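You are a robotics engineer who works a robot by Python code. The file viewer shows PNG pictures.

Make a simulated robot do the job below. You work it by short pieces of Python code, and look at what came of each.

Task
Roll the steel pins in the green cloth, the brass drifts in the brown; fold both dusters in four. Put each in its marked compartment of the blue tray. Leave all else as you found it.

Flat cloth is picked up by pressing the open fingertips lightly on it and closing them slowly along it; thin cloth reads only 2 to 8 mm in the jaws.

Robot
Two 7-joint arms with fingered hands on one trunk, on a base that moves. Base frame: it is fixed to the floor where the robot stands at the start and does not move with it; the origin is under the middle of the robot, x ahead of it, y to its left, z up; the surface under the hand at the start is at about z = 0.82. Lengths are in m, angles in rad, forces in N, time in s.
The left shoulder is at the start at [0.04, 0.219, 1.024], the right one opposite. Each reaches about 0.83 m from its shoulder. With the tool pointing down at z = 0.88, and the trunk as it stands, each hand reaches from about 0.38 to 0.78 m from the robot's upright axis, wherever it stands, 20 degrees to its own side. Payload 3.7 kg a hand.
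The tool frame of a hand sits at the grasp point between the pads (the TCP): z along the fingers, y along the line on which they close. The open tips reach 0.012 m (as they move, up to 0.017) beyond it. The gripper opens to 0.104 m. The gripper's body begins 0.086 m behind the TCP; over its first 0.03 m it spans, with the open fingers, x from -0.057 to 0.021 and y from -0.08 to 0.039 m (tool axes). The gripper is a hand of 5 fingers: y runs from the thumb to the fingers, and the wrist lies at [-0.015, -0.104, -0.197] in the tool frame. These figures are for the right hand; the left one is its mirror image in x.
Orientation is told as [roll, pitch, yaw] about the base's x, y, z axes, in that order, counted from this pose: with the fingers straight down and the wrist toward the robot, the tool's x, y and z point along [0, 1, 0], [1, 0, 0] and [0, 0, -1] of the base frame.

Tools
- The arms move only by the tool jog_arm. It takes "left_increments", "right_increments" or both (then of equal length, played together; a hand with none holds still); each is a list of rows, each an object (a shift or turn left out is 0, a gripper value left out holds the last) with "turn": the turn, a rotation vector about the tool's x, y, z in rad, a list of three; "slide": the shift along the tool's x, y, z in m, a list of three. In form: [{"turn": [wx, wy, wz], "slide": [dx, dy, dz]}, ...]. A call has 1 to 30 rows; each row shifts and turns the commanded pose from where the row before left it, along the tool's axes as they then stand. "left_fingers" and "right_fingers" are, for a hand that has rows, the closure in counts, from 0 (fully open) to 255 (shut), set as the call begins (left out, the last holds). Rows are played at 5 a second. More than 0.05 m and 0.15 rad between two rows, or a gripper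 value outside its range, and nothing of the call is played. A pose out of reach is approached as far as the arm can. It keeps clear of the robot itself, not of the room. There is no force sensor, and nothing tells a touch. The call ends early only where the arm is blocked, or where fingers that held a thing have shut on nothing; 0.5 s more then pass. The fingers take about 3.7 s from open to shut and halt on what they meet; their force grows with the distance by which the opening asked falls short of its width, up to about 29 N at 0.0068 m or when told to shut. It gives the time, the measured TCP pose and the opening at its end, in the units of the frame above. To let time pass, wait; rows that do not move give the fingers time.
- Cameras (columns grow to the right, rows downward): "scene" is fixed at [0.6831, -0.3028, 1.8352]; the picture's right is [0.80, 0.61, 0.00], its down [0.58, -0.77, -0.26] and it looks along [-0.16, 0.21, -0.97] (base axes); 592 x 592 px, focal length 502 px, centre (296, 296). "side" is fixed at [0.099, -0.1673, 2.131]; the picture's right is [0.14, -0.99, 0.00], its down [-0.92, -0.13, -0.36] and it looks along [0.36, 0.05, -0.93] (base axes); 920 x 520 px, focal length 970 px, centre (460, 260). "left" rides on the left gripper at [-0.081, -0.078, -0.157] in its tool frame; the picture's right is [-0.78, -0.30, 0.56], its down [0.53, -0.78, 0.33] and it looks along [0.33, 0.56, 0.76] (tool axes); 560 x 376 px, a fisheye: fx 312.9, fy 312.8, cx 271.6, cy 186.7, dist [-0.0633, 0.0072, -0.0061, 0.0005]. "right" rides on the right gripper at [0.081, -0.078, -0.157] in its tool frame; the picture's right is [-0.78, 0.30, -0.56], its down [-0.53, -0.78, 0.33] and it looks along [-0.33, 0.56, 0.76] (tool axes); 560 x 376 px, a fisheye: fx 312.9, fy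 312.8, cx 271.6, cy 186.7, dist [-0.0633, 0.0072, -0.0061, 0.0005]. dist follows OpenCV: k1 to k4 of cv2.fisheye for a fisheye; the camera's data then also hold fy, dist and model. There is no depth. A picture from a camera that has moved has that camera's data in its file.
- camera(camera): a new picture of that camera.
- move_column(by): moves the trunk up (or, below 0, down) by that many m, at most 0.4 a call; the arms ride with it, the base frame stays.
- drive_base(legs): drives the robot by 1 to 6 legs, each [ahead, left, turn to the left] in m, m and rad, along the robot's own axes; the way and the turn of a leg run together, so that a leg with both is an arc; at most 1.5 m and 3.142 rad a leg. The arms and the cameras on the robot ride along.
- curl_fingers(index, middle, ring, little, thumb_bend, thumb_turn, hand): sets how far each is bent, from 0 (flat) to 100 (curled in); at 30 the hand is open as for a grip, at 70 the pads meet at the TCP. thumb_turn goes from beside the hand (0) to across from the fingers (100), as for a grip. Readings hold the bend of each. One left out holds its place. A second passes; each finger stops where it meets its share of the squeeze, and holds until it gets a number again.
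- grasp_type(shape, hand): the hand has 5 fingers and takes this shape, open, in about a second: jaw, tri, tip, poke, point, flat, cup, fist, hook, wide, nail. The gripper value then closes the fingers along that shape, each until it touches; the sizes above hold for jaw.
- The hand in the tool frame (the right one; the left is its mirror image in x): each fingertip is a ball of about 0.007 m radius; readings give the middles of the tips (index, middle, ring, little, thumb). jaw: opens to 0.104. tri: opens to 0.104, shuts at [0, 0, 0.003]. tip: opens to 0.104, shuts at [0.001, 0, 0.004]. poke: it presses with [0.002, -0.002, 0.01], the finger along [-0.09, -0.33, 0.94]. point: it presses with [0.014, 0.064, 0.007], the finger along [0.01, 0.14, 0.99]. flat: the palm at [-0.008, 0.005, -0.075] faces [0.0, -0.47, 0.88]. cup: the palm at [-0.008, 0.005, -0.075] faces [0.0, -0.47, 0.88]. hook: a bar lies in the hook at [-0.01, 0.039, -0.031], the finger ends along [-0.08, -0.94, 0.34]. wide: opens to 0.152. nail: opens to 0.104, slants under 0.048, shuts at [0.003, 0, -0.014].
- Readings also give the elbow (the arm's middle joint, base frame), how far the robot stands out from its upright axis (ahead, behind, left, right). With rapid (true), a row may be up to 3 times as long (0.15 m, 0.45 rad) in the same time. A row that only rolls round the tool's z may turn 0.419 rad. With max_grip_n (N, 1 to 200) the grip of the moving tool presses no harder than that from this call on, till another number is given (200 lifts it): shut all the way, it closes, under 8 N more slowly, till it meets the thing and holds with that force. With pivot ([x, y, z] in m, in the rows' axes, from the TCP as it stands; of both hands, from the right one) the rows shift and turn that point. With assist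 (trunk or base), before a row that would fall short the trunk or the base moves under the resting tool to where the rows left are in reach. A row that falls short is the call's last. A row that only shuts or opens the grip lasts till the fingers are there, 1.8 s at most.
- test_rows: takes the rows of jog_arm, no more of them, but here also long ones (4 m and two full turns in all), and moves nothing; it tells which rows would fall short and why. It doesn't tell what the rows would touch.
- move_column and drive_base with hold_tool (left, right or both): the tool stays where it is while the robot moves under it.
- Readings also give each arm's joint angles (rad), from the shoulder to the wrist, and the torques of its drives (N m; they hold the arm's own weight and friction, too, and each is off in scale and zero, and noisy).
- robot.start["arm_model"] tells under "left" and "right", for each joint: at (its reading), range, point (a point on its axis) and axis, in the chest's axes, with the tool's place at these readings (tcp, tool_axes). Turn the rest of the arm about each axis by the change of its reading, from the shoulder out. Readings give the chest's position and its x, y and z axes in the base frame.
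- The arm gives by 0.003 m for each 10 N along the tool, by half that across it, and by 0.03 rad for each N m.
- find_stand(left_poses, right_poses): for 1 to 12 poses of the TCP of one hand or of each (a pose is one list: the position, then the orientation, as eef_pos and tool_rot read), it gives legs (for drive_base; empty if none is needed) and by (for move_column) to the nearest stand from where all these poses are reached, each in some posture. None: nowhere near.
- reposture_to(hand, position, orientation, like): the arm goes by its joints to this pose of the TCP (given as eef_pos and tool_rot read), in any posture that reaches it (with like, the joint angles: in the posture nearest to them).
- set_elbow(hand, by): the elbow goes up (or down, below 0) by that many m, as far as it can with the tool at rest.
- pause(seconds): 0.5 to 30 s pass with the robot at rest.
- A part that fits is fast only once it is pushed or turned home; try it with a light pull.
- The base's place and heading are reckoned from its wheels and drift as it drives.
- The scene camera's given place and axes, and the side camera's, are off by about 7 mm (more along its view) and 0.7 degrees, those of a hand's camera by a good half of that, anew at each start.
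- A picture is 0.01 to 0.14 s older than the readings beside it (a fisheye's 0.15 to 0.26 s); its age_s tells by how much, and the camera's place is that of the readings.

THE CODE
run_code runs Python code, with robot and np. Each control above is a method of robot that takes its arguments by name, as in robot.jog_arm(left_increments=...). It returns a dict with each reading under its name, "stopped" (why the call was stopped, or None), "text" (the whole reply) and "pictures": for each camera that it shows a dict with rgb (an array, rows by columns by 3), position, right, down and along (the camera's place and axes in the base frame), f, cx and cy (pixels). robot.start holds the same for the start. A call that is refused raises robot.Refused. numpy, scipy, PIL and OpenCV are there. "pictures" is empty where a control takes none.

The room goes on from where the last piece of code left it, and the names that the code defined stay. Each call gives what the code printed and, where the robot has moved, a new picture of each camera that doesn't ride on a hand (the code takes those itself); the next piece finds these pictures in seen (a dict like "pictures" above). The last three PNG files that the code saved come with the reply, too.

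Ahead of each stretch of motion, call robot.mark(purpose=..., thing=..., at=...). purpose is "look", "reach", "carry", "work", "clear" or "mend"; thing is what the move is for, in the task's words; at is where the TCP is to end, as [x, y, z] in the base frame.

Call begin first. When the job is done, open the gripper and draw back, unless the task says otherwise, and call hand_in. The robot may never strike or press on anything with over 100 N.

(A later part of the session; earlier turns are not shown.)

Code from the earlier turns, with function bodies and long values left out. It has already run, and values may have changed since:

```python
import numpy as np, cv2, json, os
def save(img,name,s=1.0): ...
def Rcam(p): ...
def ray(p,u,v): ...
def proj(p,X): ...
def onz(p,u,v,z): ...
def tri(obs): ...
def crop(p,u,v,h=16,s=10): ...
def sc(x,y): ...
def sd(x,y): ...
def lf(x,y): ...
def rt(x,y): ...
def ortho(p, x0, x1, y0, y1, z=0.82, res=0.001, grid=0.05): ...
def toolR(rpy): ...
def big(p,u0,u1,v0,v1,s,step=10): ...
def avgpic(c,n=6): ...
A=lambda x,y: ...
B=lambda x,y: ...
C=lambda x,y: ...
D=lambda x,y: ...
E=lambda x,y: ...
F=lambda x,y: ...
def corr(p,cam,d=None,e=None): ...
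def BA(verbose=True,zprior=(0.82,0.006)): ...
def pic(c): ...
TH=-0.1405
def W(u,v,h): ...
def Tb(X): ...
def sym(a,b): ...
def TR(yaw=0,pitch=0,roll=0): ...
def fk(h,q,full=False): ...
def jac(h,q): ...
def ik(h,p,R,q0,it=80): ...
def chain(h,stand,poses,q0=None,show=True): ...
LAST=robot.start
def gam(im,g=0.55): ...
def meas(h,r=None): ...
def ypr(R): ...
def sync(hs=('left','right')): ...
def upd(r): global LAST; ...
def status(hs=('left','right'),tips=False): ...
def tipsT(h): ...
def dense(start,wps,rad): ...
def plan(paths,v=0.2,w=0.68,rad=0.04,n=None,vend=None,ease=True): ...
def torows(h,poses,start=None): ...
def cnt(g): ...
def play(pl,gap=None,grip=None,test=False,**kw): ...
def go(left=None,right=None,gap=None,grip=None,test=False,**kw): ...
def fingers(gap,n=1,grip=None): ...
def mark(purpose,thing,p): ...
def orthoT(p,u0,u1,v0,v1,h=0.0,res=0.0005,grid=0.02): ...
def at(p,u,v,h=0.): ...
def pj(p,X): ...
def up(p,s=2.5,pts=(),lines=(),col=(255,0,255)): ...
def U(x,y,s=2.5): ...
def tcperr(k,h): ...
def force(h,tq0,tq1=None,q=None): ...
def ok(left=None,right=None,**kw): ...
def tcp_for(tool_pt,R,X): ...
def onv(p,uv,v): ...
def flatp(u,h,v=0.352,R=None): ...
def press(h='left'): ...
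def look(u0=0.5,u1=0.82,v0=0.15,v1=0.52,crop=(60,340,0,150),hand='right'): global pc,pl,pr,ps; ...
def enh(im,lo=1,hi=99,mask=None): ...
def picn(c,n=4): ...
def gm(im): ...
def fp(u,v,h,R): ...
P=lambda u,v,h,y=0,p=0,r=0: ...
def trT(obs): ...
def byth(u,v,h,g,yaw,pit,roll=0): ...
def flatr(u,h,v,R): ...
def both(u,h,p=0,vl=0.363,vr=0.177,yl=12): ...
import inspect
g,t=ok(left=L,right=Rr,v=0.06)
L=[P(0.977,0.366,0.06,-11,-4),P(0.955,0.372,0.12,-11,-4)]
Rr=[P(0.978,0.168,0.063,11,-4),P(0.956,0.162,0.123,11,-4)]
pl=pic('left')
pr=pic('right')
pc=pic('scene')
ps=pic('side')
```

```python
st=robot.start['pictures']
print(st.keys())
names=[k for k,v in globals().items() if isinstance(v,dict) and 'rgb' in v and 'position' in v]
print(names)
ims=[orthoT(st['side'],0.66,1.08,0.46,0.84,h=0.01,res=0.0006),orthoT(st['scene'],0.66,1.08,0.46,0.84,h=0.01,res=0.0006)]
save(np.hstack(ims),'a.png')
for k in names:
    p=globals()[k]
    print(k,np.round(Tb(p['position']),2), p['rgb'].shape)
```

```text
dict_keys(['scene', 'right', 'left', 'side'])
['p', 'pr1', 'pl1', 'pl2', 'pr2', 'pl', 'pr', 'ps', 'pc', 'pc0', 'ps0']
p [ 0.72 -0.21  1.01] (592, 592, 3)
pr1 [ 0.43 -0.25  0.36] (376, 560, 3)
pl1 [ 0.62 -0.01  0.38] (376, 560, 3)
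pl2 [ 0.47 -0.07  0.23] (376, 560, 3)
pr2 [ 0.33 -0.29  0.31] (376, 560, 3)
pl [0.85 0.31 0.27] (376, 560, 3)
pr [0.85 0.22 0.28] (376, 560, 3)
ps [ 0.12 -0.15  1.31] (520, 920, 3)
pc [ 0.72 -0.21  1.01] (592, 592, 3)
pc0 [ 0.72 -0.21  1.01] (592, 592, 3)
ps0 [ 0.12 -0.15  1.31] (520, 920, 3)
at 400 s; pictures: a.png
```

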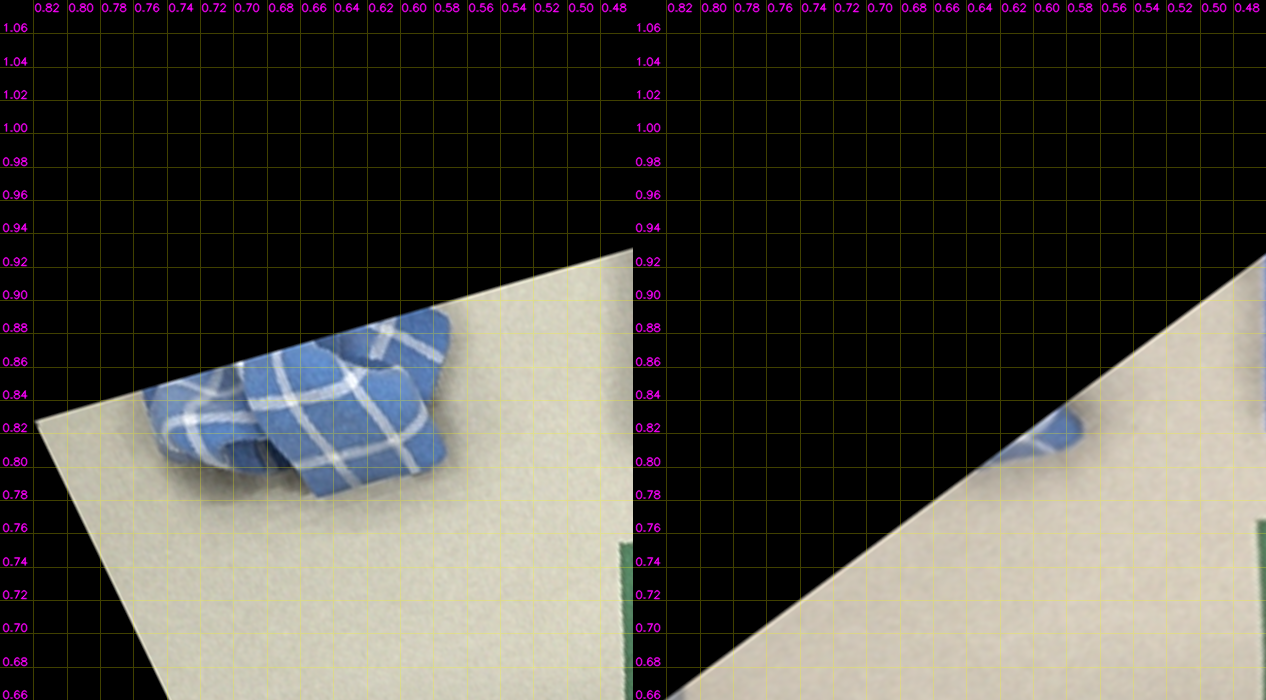

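```python
import types
fs=[k for k,v in globals().items() if isinstance(v,types.FunctionType)]
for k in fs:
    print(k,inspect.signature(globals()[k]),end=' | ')
print()
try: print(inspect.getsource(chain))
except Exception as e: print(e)
print(LAST['text'][:2500])
```

```text
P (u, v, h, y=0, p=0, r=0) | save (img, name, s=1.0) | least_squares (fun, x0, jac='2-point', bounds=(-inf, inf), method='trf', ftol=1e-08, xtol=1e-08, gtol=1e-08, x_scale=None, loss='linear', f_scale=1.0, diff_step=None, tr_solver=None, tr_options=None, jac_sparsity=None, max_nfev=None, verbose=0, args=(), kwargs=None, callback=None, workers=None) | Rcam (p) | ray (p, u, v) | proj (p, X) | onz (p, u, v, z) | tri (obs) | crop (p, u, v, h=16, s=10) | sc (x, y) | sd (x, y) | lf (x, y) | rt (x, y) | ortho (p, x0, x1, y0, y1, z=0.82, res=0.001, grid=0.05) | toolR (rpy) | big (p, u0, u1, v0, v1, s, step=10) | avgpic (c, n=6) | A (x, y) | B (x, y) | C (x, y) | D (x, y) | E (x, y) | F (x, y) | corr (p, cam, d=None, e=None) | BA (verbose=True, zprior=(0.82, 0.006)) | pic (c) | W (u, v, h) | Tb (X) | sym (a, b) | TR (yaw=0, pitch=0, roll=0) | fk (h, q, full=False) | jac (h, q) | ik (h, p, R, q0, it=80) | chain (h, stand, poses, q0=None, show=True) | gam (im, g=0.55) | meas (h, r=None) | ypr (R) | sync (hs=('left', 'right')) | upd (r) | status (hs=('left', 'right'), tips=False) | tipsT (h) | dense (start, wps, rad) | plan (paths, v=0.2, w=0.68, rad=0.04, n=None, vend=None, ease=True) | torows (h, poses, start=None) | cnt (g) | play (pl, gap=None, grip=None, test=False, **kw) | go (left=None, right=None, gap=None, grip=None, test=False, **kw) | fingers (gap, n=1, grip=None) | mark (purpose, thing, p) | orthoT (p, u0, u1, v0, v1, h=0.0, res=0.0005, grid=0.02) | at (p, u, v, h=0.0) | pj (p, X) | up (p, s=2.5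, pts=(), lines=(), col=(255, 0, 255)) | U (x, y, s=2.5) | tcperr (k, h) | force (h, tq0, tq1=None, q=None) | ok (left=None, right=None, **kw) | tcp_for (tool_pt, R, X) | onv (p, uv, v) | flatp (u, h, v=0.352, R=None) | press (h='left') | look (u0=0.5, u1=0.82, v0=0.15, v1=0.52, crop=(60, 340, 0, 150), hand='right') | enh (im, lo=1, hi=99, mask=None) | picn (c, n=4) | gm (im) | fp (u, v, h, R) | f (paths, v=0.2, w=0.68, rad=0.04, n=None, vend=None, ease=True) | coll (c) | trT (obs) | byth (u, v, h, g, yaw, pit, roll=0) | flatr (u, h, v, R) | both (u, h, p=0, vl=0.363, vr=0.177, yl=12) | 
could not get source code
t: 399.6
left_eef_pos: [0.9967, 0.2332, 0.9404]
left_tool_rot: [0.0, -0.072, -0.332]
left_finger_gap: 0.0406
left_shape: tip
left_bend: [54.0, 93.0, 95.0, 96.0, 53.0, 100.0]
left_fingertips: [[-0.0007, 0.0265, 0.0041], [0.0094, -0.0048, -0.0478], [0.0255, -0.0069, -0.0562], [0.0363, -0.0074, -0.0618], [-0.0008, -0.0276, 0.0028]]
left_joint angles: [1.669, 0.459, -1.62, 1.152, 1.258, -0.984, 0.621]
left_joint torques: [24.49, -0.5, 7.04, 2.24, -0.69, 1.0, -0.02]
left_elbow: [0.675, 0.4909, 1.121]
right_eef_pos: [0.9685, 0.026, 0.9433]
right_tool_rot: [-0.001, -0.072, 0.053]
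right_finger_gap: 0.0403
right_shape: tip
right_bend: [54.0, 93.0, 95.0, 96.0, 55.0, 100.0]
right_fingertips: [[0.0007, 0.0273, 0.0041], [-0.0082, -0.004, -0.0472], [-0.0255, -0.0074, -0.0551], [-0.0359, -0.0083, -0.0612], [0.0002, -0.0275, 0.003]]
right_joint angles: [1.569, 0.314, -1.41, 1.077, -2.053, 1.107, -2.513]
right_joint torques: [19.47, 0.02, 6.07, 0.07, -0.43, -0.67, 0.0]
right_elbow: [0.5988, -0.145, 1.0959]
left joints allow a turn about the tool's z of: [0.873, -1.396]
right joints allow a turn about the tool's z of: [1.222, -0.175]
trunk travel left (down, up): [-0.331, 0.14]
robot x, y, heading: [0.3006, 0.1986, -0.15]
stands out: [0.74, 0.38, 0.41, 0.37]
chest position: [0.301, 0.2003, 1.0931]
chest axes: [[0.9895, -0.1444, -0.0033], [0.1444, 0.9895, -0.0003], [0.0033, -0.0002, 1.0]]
at 400 s; pictures: none, as the robot has not moved
```

```python
for stand in [(0.27,0.239,1.09,0),(0.16,0.20,1.09,0),(0.16,0.20,1.09,12),(0.16,0.15,1.09,15)]:
    print(stand)
    chain('left',stand,[P(0.80,0.45,0.14,0,-4),P(0.74,0.58,0.13,10,-2),P(0.80,0.64,0.012,10,0),P(0.80,0.64,0.012,-30,0),P(0.80,0.64,0.012,40,0),P(0.9,0.66,0.012,0,0),P(0.62,0.34,0.2,0,0),P(0.50,0.25,0.02,0,0)])
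```

```text
(0.27, 0.239, 1.09, 0)
   left [0.8  0.45 0.14] err 0.000 margin 0.57 [ 1.72  0.93 -1.56  1.94  1.08 -1.29  1.08] elbow [0.51 0.7  0.3 ]
   left [0.74 0.58 0.13] err 0.000 margin 0.43 [ 1.65  1.32 -1.48  2.08  1.12 -1.31  0.98] elbow [0.41 0.76 0.28]
   left [0.8   0.64  0.012] err 0.000 margin 0.80 [ 1.33  1.24 -1.47  1.72  1.02 -0.97  0.82] elbow [0.43 0.75 0.24]
   left [0.8   0.64  0.012] err 0.000 margin 1.05 [ 1.24  1.23 -1.32  1.46  1.7  -0.88 -0.39] elbow [0.43 0.75 0.23]
   left [0.8   0.64  0.012] err 0.000 margin 0.64 [ 1.29  1.12 -1.4   1.74  0.8  -1.37  1.4 ] elbow [0.46 0.74 0.23]
   left [0.9   0.66  0.012] err 0.000 margin 1.10 [ 1.3   0.95 -1.31  1.13  1.28 -0.9   0.22] elbow [0.5  0.71 0.22]
   left [0.62 0.34 0.2 ] err 0.000 margin 0.13 [ 2.2   0.7  -1.65  2.38  1.5  -1.52  1.69] elbow [0.52 0.65 0.42]
   left [0.5  0.25 0.02] err 0.018 margin 0.00 [ 1.8  -0.07 -1.94  2.51  1.07 -1.73  2.65] elbow [0.62 0.42 0.34]
(0.16, 0.2, 1.09, 0)
   left [0.8  0.45 0.14] err 0.000 margin 0.87 [ 1.65  0.77 -1.5   1.42  1.15 -1.14  0.73] elbow [0.44 0.63 0.29]
   left [0.74 0.58 0.13] err 0.000 margin 0.81 [ 1.59  1.09 -1.43  1.57  1.15 -1.19  0.71] elbow [0.36 0.69 0.28]
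   left [0.8   0.64  0.012] err 0.000 margin 1.04 [ 1.35  0.92 -1.38  1.08  1.2  -0.91  0.41] elbow [0.4  0.66 0.23]
   left [0.8   0.64  0.012] err 0.000 margin 0.56 [ 1.3   0.76 -1.08  0.6   1.68 -1.11 -0.84] elbow [0.43 0.63 0.21]
   left [0.8   0.64  0.012] err 0.000 margin 0.81 [ 1.32  0.82 -1.32  1.1   0.84 -1.2   1.07] elbow [0.42 0.64 0.22]
   left [0.9   0.66  0.012] err 0.051 margin 0.00 [ 1.43  0.4  -1.17  0.03  1.5  -0.87 -0.5 ] elbow [0.5  0.53 0.24]
   left [0.62 0.34 0.2 ] err 1.462 margin 0.00 [ 2.97 -0.4  -1.29  0.03  1.35 -1.79 -3.  ] elbow [0.24 0.28 0.55]
   left [0.5  0.25 0.02] err 1.637 margin 0.00 [ 2.97 -0.4  -1.15  0.03  1.49 -1.46 -3.  ] elbow [0.24 0.28 0.55]
(0.16, 0.2, 1.09, 12)
   left [0.8  0.45 0.14] err 0.000 margin 0.81 [ 1.64  0.41 -1.49  1.14  1.2  -1.08  0.59] elbow [0.42 0.59 0.29]
   left [0.74 0.58 0.13] err 0.000 margin 0.85 [ 1.59  0.74 -1.43  1.34  1.17 -1.16  0.62] elbow [0.35 0.67 0.28]
   left [0.8   0.64  0.012] err 0.000 margin 0.67 [ 1.39  0.49 -1.34  0.71  1.24 -0.9   0.21] elbow [0.4  0.61 0.22]
   left [0.8   0.64  0.012] err 0.027 margin 0.25 [ 1.4   0.37 -1.08  0.28  1.64 -1.12 -0.98] elbow [0.42 0.58 0.23]
   left [0.8   0.64  0.012] err 0.000 margin 0.69 [ 1.4   0.41 -1.37  0.73  0.87 -1.11  0.92] elbow [0.42 0.59 0.22]
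   left [0.9   0.66  0.012] err 0.096 margin 0.30 [ 1.38  0.3  -1.29  0.34  1.44 -0.82 -0.25] elbow [0.43 0.56 0.22]
   left [0.62 0.34 0.2 ] err 0.000 margin 0.60 [ 1.91  0.52 -1.55  1.89  1.31 -1.41  1.2 ] elbow [0.39 0.62 0.36]
   left [0.5  0.25 0.02] err 0.000 margin 0.25 [ 1.65  0.24 -1.84  2.27  0.84 -1.52  1.91] elbow [0.44 0.55 0.29]
(0.16, 0.15, 1.09, 15)
   left [0.8  0.45 0.14] err 0.000 margin 0.79 [ 1.63  0.39 -1.46  1.01  1.27 -1.04  0.42] elbow [0.4  0.55 0.29]
   left [0.74 0.58 0.13] err 0.000 margin 0.90 [ 1.58  0.68 -1.4   1.17  1.23 -1.11  0.44] elbow [0.34 0.62 0.28]
   left [0.8   0.64  0.012] err 0.008 margin 0.20 [ 1.43  0.29 -1.32  0.24  1.45 -0.86 -0.2 ] elbow [0.42 0.52 0.23]
   left [0.8   0.64  0.012] err 0.063 margin 0.25 [ 1.39  0.37 -1.11  0.28  1.68 -1.14 -1.04] elbow [0.4  0.54 0.23]
   left [0.8   0.64  0.012] err 0.000 margin 0.12 [ 1.45  0.17 -1.36  0.16  1.04 -0.91  0.55] elbow [0.44 0.49 0.24]
   left [0.9   0.66  0.012] err 0.141 margin 0.25 [ 1.36  0.27 -1.26  0.28  1.47 -0.85 -0.36] elbow [0.42 0.52 0.21]
   left [0.62 0.34 0.2 ] err 0.000 margin 0.62 [ 1.85  0.59 -1.5   1.86  1.31 -1.39  1.05] elbow [0.35 0.59 0.35]
   left [0.5  0.25 0.02] err 0.000 margin 0.20 [ 1.57  0.41 -1.79  2.32  0.78 -1.49  1.74] elbow [0.4  0.55 0.27]
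at 400 s; pictures: none, as the robot has not moved
```

```python
mark('reach','blue duster',(0.79,0.54,0.15))
L=[P(0.87,0.44,0.15,0,-4),P(0.79,0.54,0.16,14,-4)]
Rr=[P(0.87,0.21,0.14,18,-4),P(0.77,0.27,0.15,25,-4)]
chain('left',(0.27,0.239,1.09,0),L)
g,t=ok(left=L,right=Rr); print(g)
if g:
    print(go(left=L,right=Rr,gap={'left':0.036,'right':0.036},v=0.18))
    status()
    pl=picn('left',4); pr=pic('right'); ps=pic('side')
    save(gam(pl['rgb'],0.8),'a.png',2.5)
    save(np.hstack([orthoT(pl,0.72,1.06,0.50,0.84,h=0.015,res=0.0005),orthoT(ps,0.72,1.06,0.50,0.84,h=0.015,res=0.0005)]),'b.png')
    pb1=pl
```

```text
left [0.87 0.44 0.15] err 0.000 margin 0.77 [ 1.7   0.76 -1.54  1.62  1.11 -1.23  0.93] elbow [0.55 0.66 0.3 ]
   left [0.79 0.54 0.16] err 0.000 margin 0.57 [ 1.75  1.09 -1.53  1.94  1.08 -1.4   1.11] elbow [0.47 0.73 0.3 ]
True
True
t 402.0 base [0.27  0.239] head -0.5 chest z 1.093
  left [0.7894 0.5396 0.1602] [14.1 -4.1  0. ] meas-cmd mm [-0.6 -0.4  0.2] gap 0.035 bend [56.0, 93.0, 95.0, 96.0, 56.0, 100.0] 
      elbow [0.47 0.73 0.32] q [1.843, 1.1, -1.644, 1.953, 1.101, -1.361, 1.145] tq [16.28, -4.25, 7.2, 1.64, -0.8, 0.45, -0.11]
  right [0.7694 0.2693 0.1505] [25.1 -4.1 -0.2] meas-cmd mm [-0.6 -0.7  0.5] gap 0.0372 bend [56.0, 93.0, 95.0, 96.0, 56.0, 100.0] 
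      elbow [ 0.61 -0.08  0.29] q [1.621, 0.375, -1.408, 1.805, -2.091, 1.342, -2.122] tq [15.95, 0.24, 7.27, -0.87, -0.57, -0.42, -0.02]
at 402 s; pictures: scene, side, a.png, b.png
```

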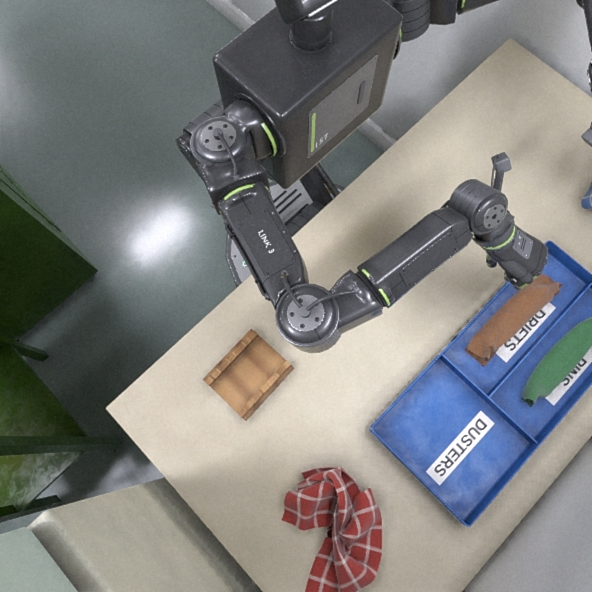

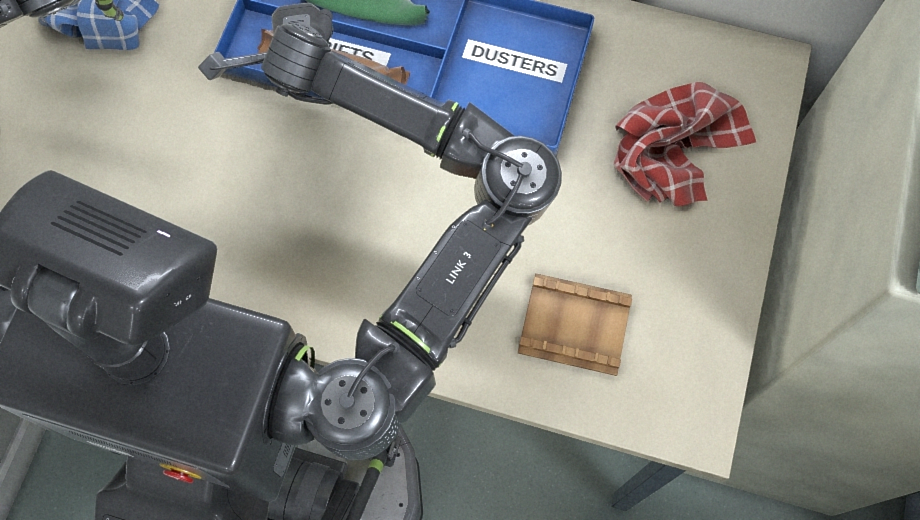

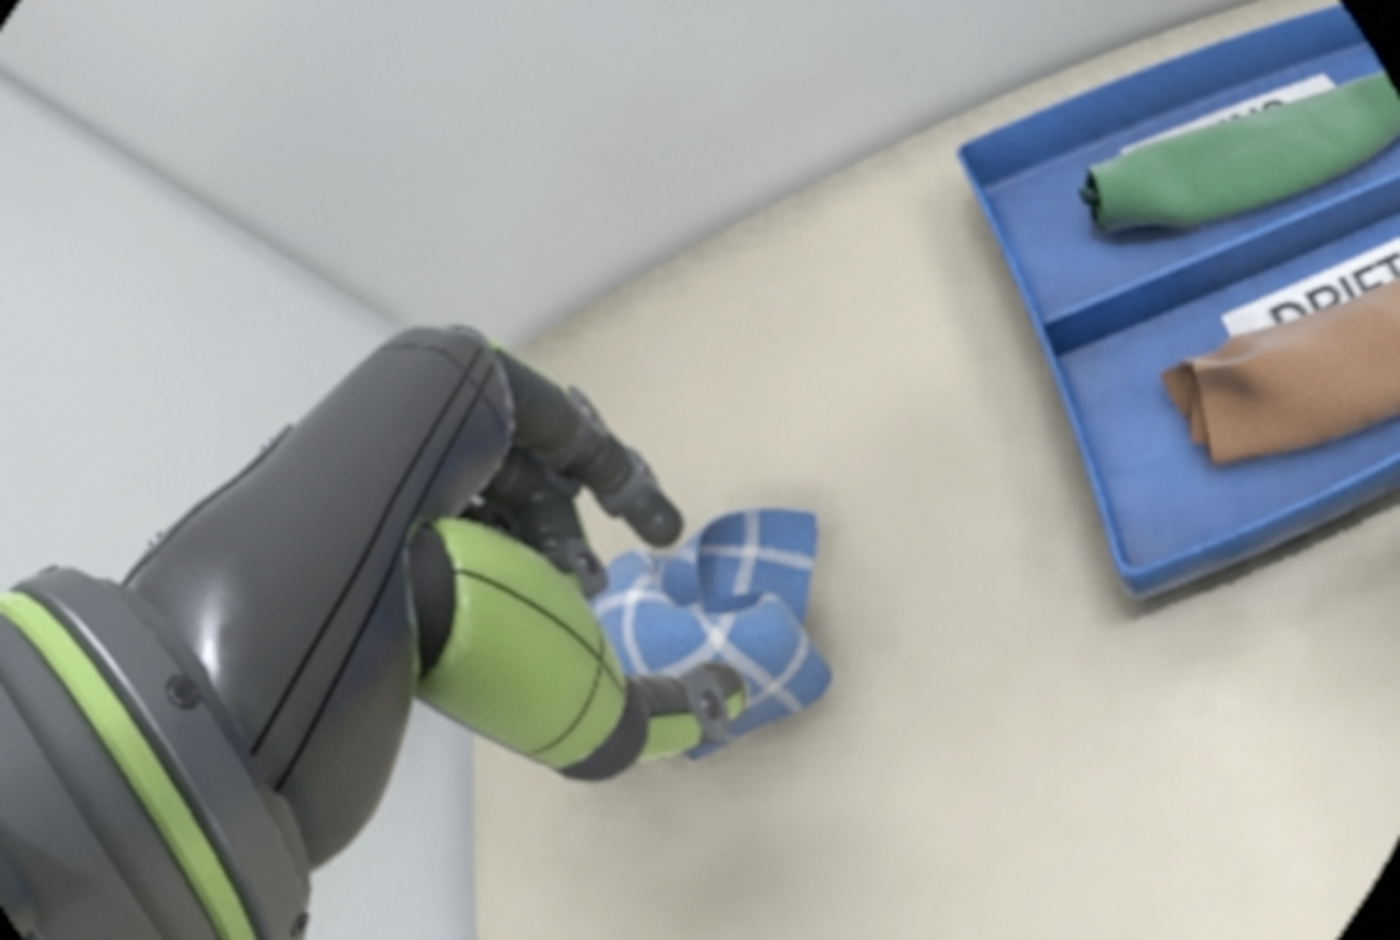

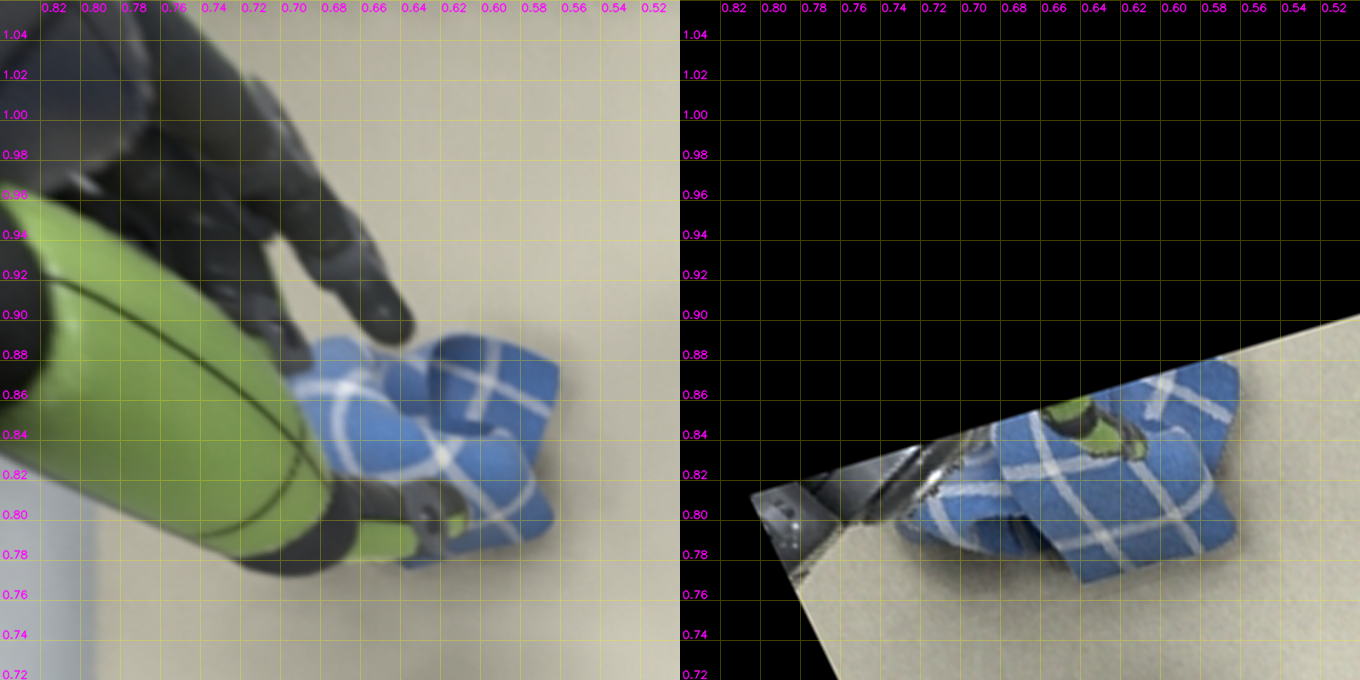

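```python
ps=picn('side',5)
save(big(ps,30,170,0,60,10,10),'a.png')
save(big(pb1,225,345,195,315,9,10),'b.png')
s0=robot.start['pictures']['side']
save(big(s0,30,170,0,60,10,10),'c.png')
```

```text
at 402 s; pictures: a.png, b.png, c.png
```

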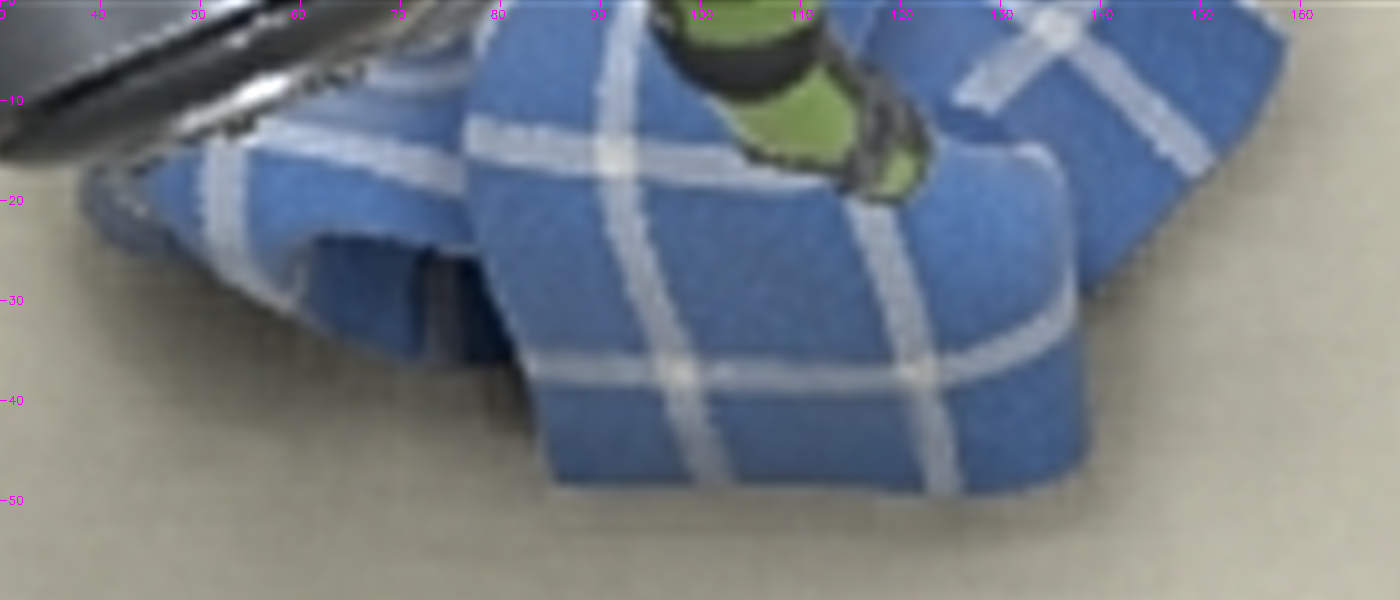

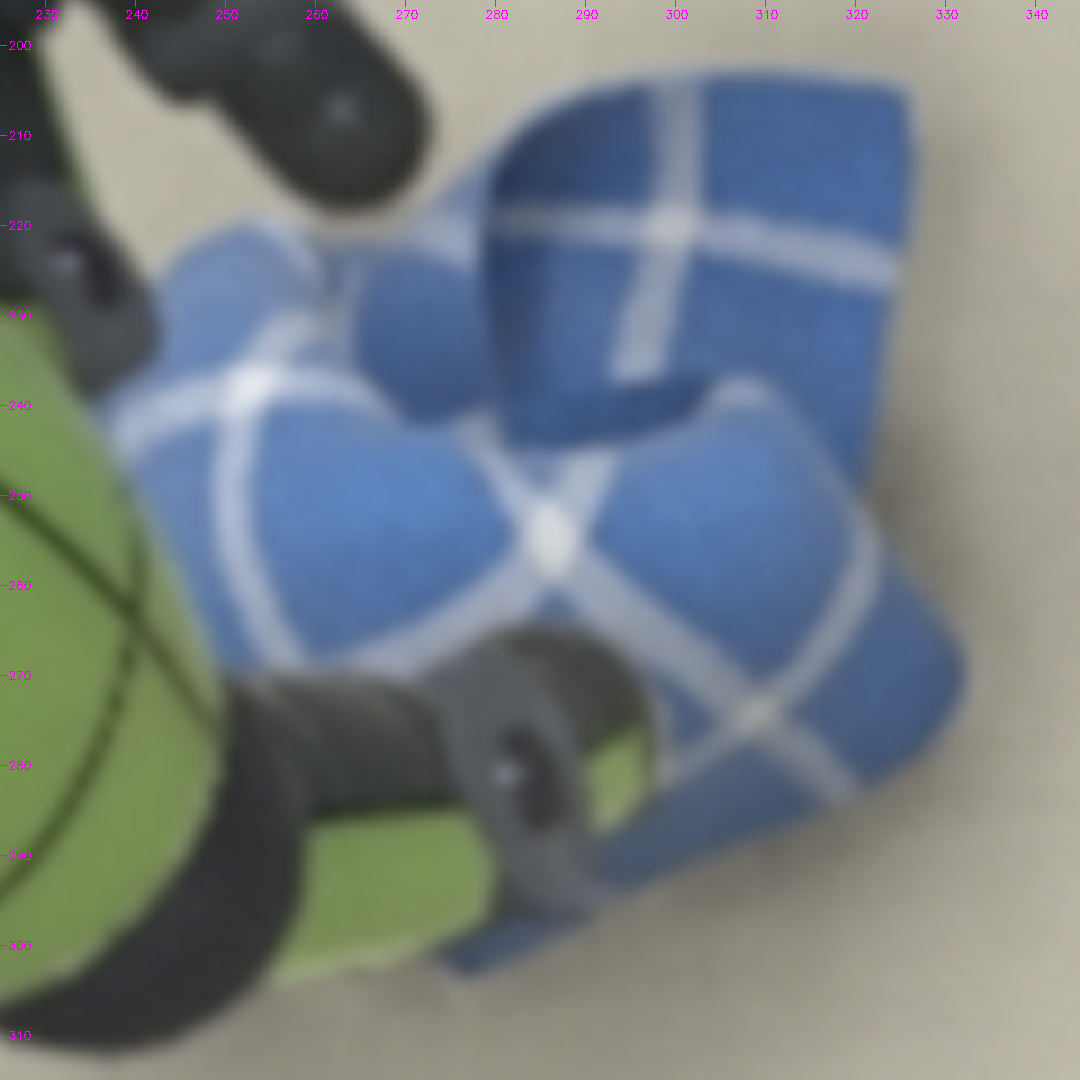

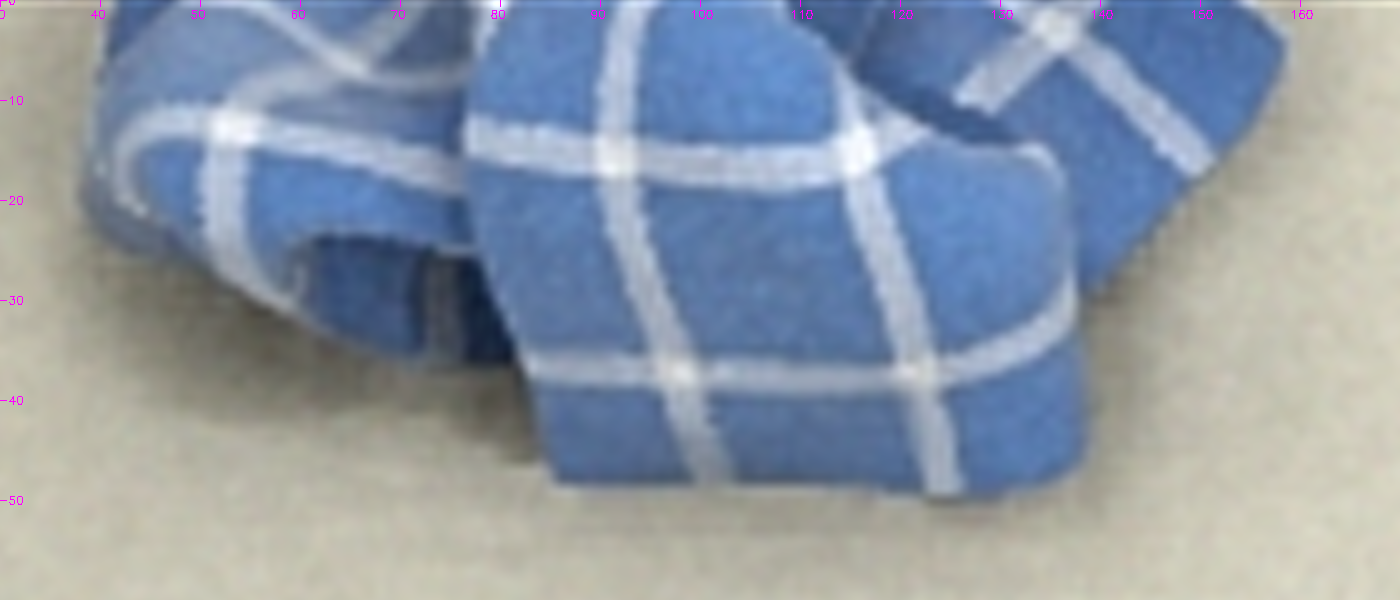

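```python
prs={'corner1':((85.3,48.7),(277,303.5)),'edge2':((124.3,49.3),(319,283)),'x12':((121.8,37.3),(308.7,274.3)),'x22':((115.7,15),(286,255)),'corner2':((158.7,4),(326,205)),'c2x':((135.7,2.5),(299.5,220.3)),'c2e':((150.3,16.5),(324.5,225.3))}
for k,(a,b) in prs.items():
    print(k,trT([(s0,a),(pb1,b)]), np.round(at(s0,*a,0.0),4), np.round(at(pb1,*b,0.0),4))
```

```text
corner1 [0.7791 0.6465 0.0075] [ 0.7859  0.6562 -0.    ] [0.7784 0.6463 0.    ]
edge2 [0.788  0.579  0.0249] [ 0.802   0.5966 -0.    ] [0.7932 0.5878 0.    ]
x12 [0.7939 0.5774 0.049 ] [ 0.8215  0.6092 -0.    ] [0.8062 0.5998 0.    ]
x22 [0.8113 0.585  0.077 ] [ 0.8577  0.6353 -0.    ] [0.8372 0.6283 0.    ]
corner2 [0.8609 0.5457 0.0531] [ 0.8964  0.5772 -0.    ] [0.8848 0.5662 0.    ]
c2x [0.8582 0.5838 0.0452] [ 0.8888  0.6139 -0.    ] [0.8769 0.6046 0.    ]
c2e [0.8404 0.5522 0.0487] [ 0.8704  0.5809 -0.    ] [0.86  0.572 0.   ]
at 402 s; pictures: none, as the robot has not moved
```

```python
def basepose():
    x,y,hd=LAST['robot x, y, heading']
    b=Tb(np.array([x,y,0.0])); return b[0],b[1],np.degrees(hd-TH)
def drive_to(u,v,head=0.0,hold=None):
    bu,bv,bh=basepose()
    a=np.radians(bh); du,dv=u-bu,v-bv; dth=np.radians(head-bh)
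    ah=du*np.cos(a)+dv*np.sin(a); lf_=-du*np.sin(a)+dv*np.cos(a)
    if abs(dth)>1e-3:   # an arc: undo the turn's effect on the way
        s=np.sin(dth)/dth; c=(1-np.cos(dth))/dth
        M=np.array([[s,-c],[c,s]]); ah,lf_=np.linalg.solve(M,[ah,lf_])
    kw={'hold_tool':hold} if hold else {}
    r=robot.drive_base(legs=[[float(ah),float(lf_),float(dth)]],**kw); upd(r); sync()
    print('drive',r['stopped'],np.round(basepose(),3)); return r
print(basepose())
mark('reach','blue duster',(0.775,0.64,0.09))
drive_to(0.185,0.21,0,hold='left')
status()
L=[P(0.775,0.60,0.13,-10,-2),P(0.765,0.645,0.095,-30,-1)]
g,t=ok(left=L); print(g)
if g:
    print(go(left=L,v=0.15))
    status()
    pb2=picn('left',4)
    save(gam(pb2['rgb'],0.8),'a.png',2.5)
```

```text
(np.float64(0.26982633037638176), np.float64(0.23873850011176592), np.float64(-0.5443099053742809))
drive None [0.181 0.21  0.201]
t 404.8 base [0.181 0.21 ] head 0.2 chest z 1.092
  left [0.7887 0.5396 0.1604] [14.1 -4.1 -0.1] meas-cmd mm [0. 0. 0.] gap 0.035 bend [56.0, 93.0, 95.0, 96.0, 56.0, 100.0] 
      elbow [0.42 0.67 0.32] q [1.803, 0.935, -1.655, 1.548, 1.147, -1.213, 0.93] tq [19.94, -3.81, 7.35, 2.56, -0.8, 0.73, -0.11]
  right [0.6833 0.2444 0.1506] [25.5 -4.2 -0.2] meas-cmd mm [0. 0. 0.] gap 0.0372 bend [56.0, 93.0, 95.0, 96.0, 56.0, 100.0] 
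      elbow [ 0.52 -0.1   0.29] q [1.621, 0.375, -1.408, 1.806, -2.091, 1.344, -2.122] tq [16.38, 0.75, 7.33, -0.79, -0.65, -0.42, 0.01]
True
True
t 406.7 base [0.181 0.21 ] head 0.2 chest z 1.092
  left [0.7652 0.645  0.0945] [-30.2  -1.1  -0.3] meas-cmd mm [ 0.2  0.  -0.5] gap 0.035 bend [56.0, 93.0, 95.0, 96.0, 56.0, 100.0] 
      elbow [0.38 0.7  0.27] q [1.555, 1.086, -1.475, 1.129, 1.869, -1.061, -0.565] tq [18.56, -1.58, 6.75, 3.06, -0.11, 1.04, -0.05]
  right [0.6835 0.2444 0.1505] [25.5 -4.1 -0.2] meas-cmd mm [ 0.2  0.  -0.1] gap 0.0372 bend [56.0, 93.0, 95.0, 96.0, 56.0, 100.0] 
      elbow [ 0.52 -0.11  0.29] q [1.621, 0.377, -1.407, 1.806, -2.089, 1.342, -2.122] tq [16.03, 0.51, 7.27, -0.6, -0.65, -0.4, 0.02]
at 407 s; pictures: scene, side, a.png
```

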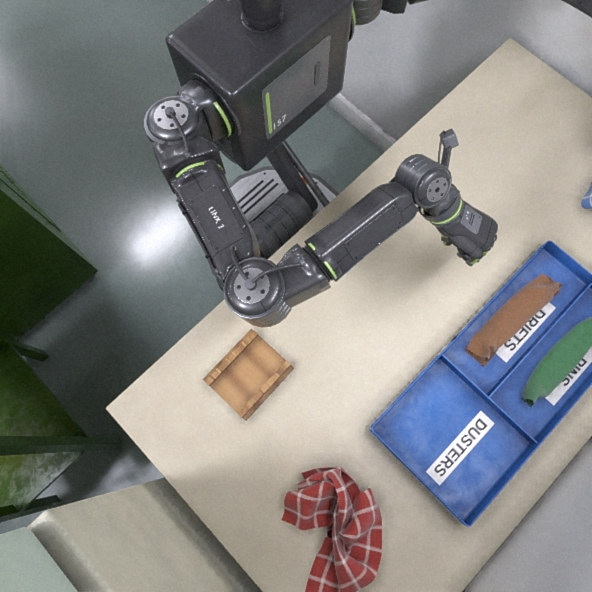

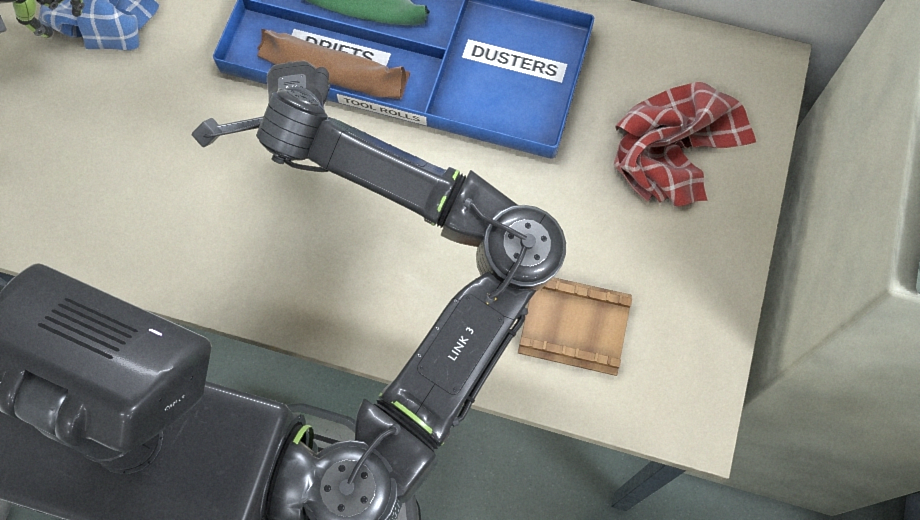

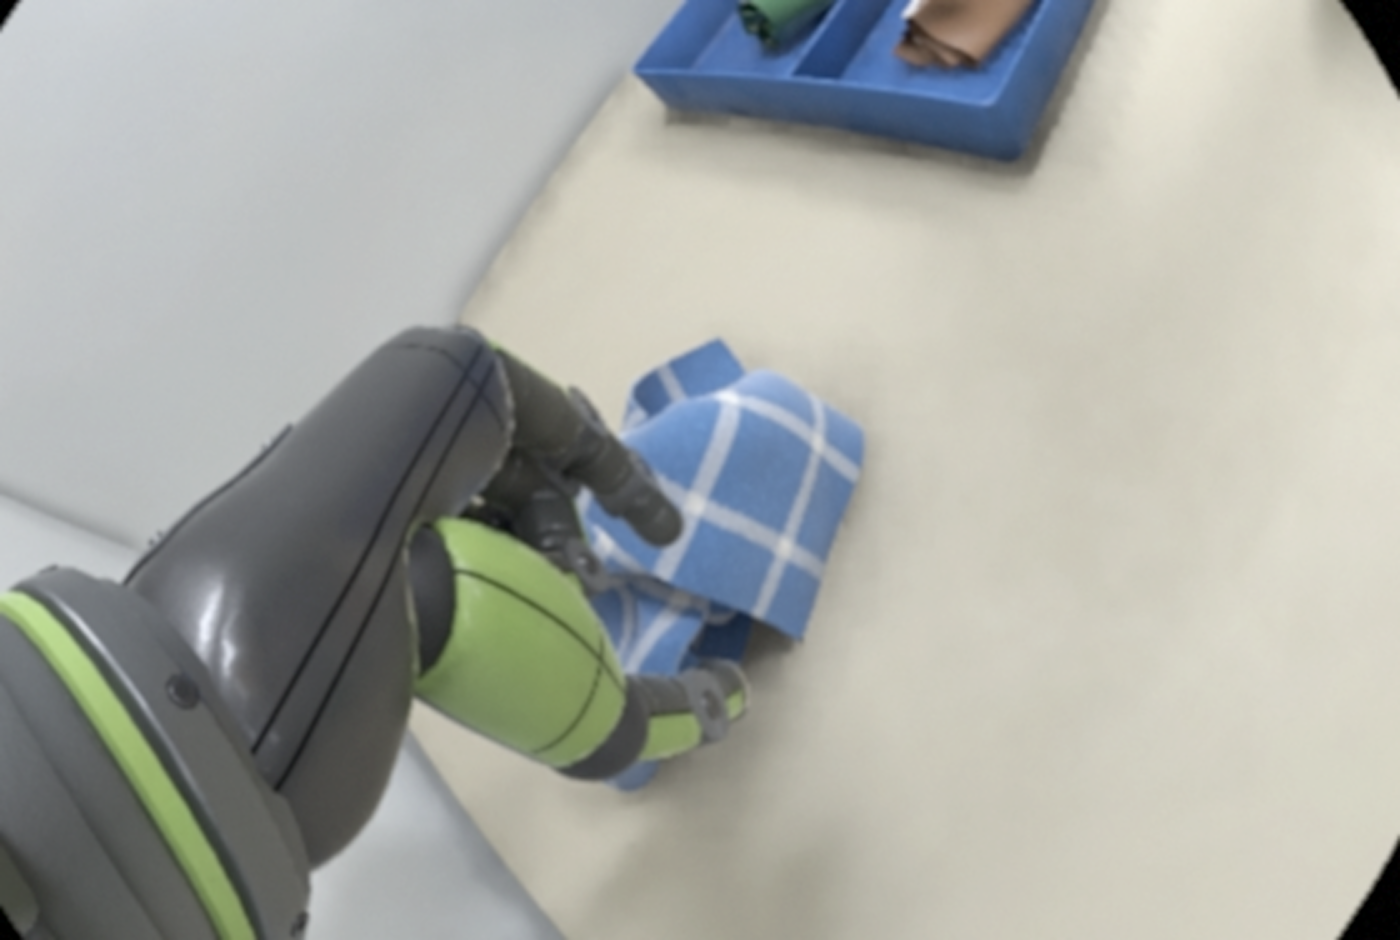

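```python
save(big(pb2,230,355,125,285,7,10),'a.png')
u2=lambda x,y:(x/2.5,y/2.5)
obs={'corner1':((85.3,48.7),(277,303.5),u2(802,642)),'e_low1':((101.5,48.7),None,u2(820,572)),'edge2':((124.3,49.3),(319,283),u2(857,475)),'x11':((98,37.3),None,u2(785,550)),'x12':((121.8,37.3),(308.7,274.3),u2(819,442)),'x21':((91.5,15.5),None,u2(693,506)),'x22':((115.7,15),(286,255),u2(728,397)),'e_left1':((82.7,36.8),None,u2(758,617)),'e_left2':((76.5,13.5),None,u2(662,579)),'corner2':((158.7,4),(326,205),u2(718,338))}
for k,(a,b,c) in obs.items():
    o=[(s0,a),(pb2,c)]
    print(k,trT(o), trT([(pb1,b),(pb2,c)]) if b else '')
```

```text
corner1 [0.7747 0.6458 0.0144] [ 0.7786  0.647  -0.001 ]
e_low1 [0.7833 0.6224 0.0133] 
edge2 [0.7907 0.5866 0.015 ] [0.792  0.585  0.0061]
x11 [0.7886 0.6223 0.0347] 
x12 [0.7978 0.5858 0.037 ] [0.7981 0.5841 0.03  ]
x21 [0.8043 0.6262 0.0682] 
x22 [0.8151 0.5912 0.0687] [0.8138 0.5892 0.0642]
e_left1 [0.7833 0.6455 0.0345] 
e_left2 [0.8026 0.6511 0.0649] 
corner2 [0.881  0.5637 0.0187] [0.8785 0.5611 0.0142]
at 407 s; pictures: a.png
```

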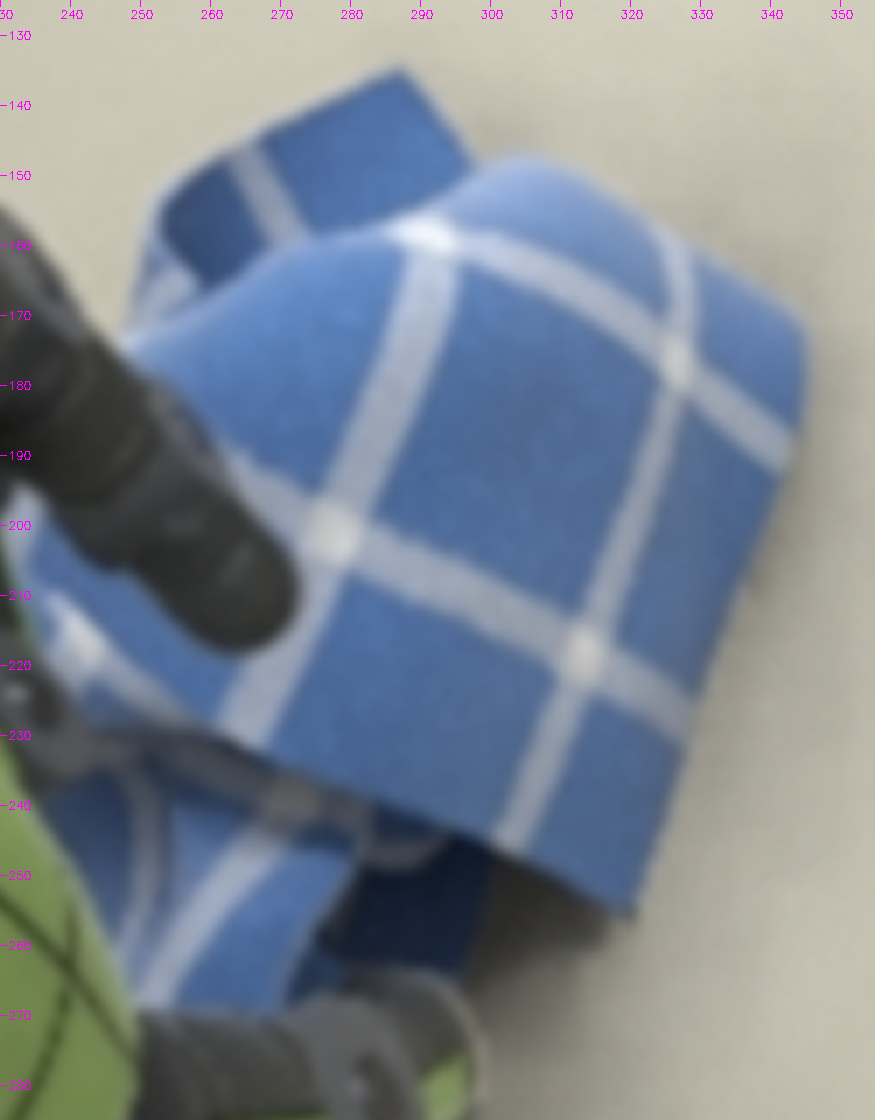

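```python
for nm,q in {'lowlip a':(300,247),'lowlip b':(296,263),'shadow c':(317,257),'corner':(320.5,256.5)}.items(): print(nm,np.round(at(pb2,*q,0.002),4))
for q in [(77,36),(68,35),(60,31.5)]: print('side lowlip',np.round(at(s0,*q,0.002),4))
print('upper lip',trT([(s0,(76,25)),(pb2,(281,246))]),trT([(s0,(61,23.5)),(pb2,(270,267))]))
print('x left',trT([(s0,(76,18)),(pb2,(270,240))]))
print(TR(0,0,15)[:,2], Tb(np.array([0,0,0.82])+TR(0,0,15)[:,2]))
print(ypr(TR(14,0,-15)))
chain('left',(0.181,0.21,1.09,0.2),[P(0.775,0.665,0.06,10,0,-15),P(0.778,0.665,0.024,12,0,-15),P(0.785,0.632,0.024,12,0,-15)])
```

```text
lowlip a [0.8012 0.6505 0.002 ]
lowlip b [0.7953 0.6649 0.002 ]
shadow c [0.7802 0.6488 0.002 ]
corner [0.7775 0.6465 0.002 ]
side lowlip [0.803  0.6773 0.002 ]
side lowlip [0.8007 0.6918 0.002 ]
side lowlip [0.8032 0.7068 0.002 ]
upper lip [0.7923 0.6542 0.0494] [0.7834 0.6708 0.0591]
x left [0.8006 0.6552 0.0552]
[ 0.      0.2588 -0.9659] [-0.0362  0.2563 -0.9659]
[ 14.   0. -15.]
   left [0.775 0.665 0.06 ] err 0.000 margin 1.13 [ 1.42  1.14 -1.42  1.21  1.58 -0.88  0.3 ] elbow [0.37 0.71 0.25]
   left [0.778 0.665 0.024] err 0.000 margin 1.17 [ 1.29  1.12 -1.34  1.2   1.51 -0.82  0.35] elbow [0.37 0.71 0.23]
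   left [0.785 0.632 0.024] err 0.000 margin 1.16 [ 1.26  1.08 -1.29  1.27  1.4  -0.84  0.47] elbow [0.38 0.7  0.22]
at 407 s; pictures: none, as the robot has not moved
```

```python
mark('reach','blue duster',(0.782,0.634,0.021))
o=(10,-18,-22)
L=[P(0.752,0.668,0.06,-3,-11,-14),P(0.762,0.670,0.028,*o),P(0.776,0.665,0.021,*o)]
g,t=ok(left=L); print(g)
if g:
    print(go(left=L,gap={'left':0.022},v=0.08,vend=0.03))
    status(['left'],tips=True)
    pb3=picn('left',3)
    save(gam(pb3['rgb'],0.8),'a.png',2.5)
```

```text
True
True
t 409.2 base [0.181 0.21 ] head 0.2 chest z 1.092
  left [0.7764 0.6649 0.0211] [  9.8 -17.9 -21.9] meas-cmd mm [ 0.4 -0.1  0.1] gap 0.0211 bend [61.0, 93.0, 95.0, 96.0, 61.0, 100.0] 
      elbow [0.33 0.73 0.24] q [1.297, 1.276, -1.581, 1.365, 1.848, -0.276, 0.089] tq [15.74, 1.9, 7.33, 3.1, -0.38, 1.49, -0.17]
      tips [[0.794, 0.6663, 0.023], [0.7557, 0.6881, 0.0579], [0.7489, 0.705, 0.0586], [0.7463, 0.7173, 0.0603], [0.7594, 0.6613, 0.0122]]
at 409 s; pictures: scene, side, a.png
```

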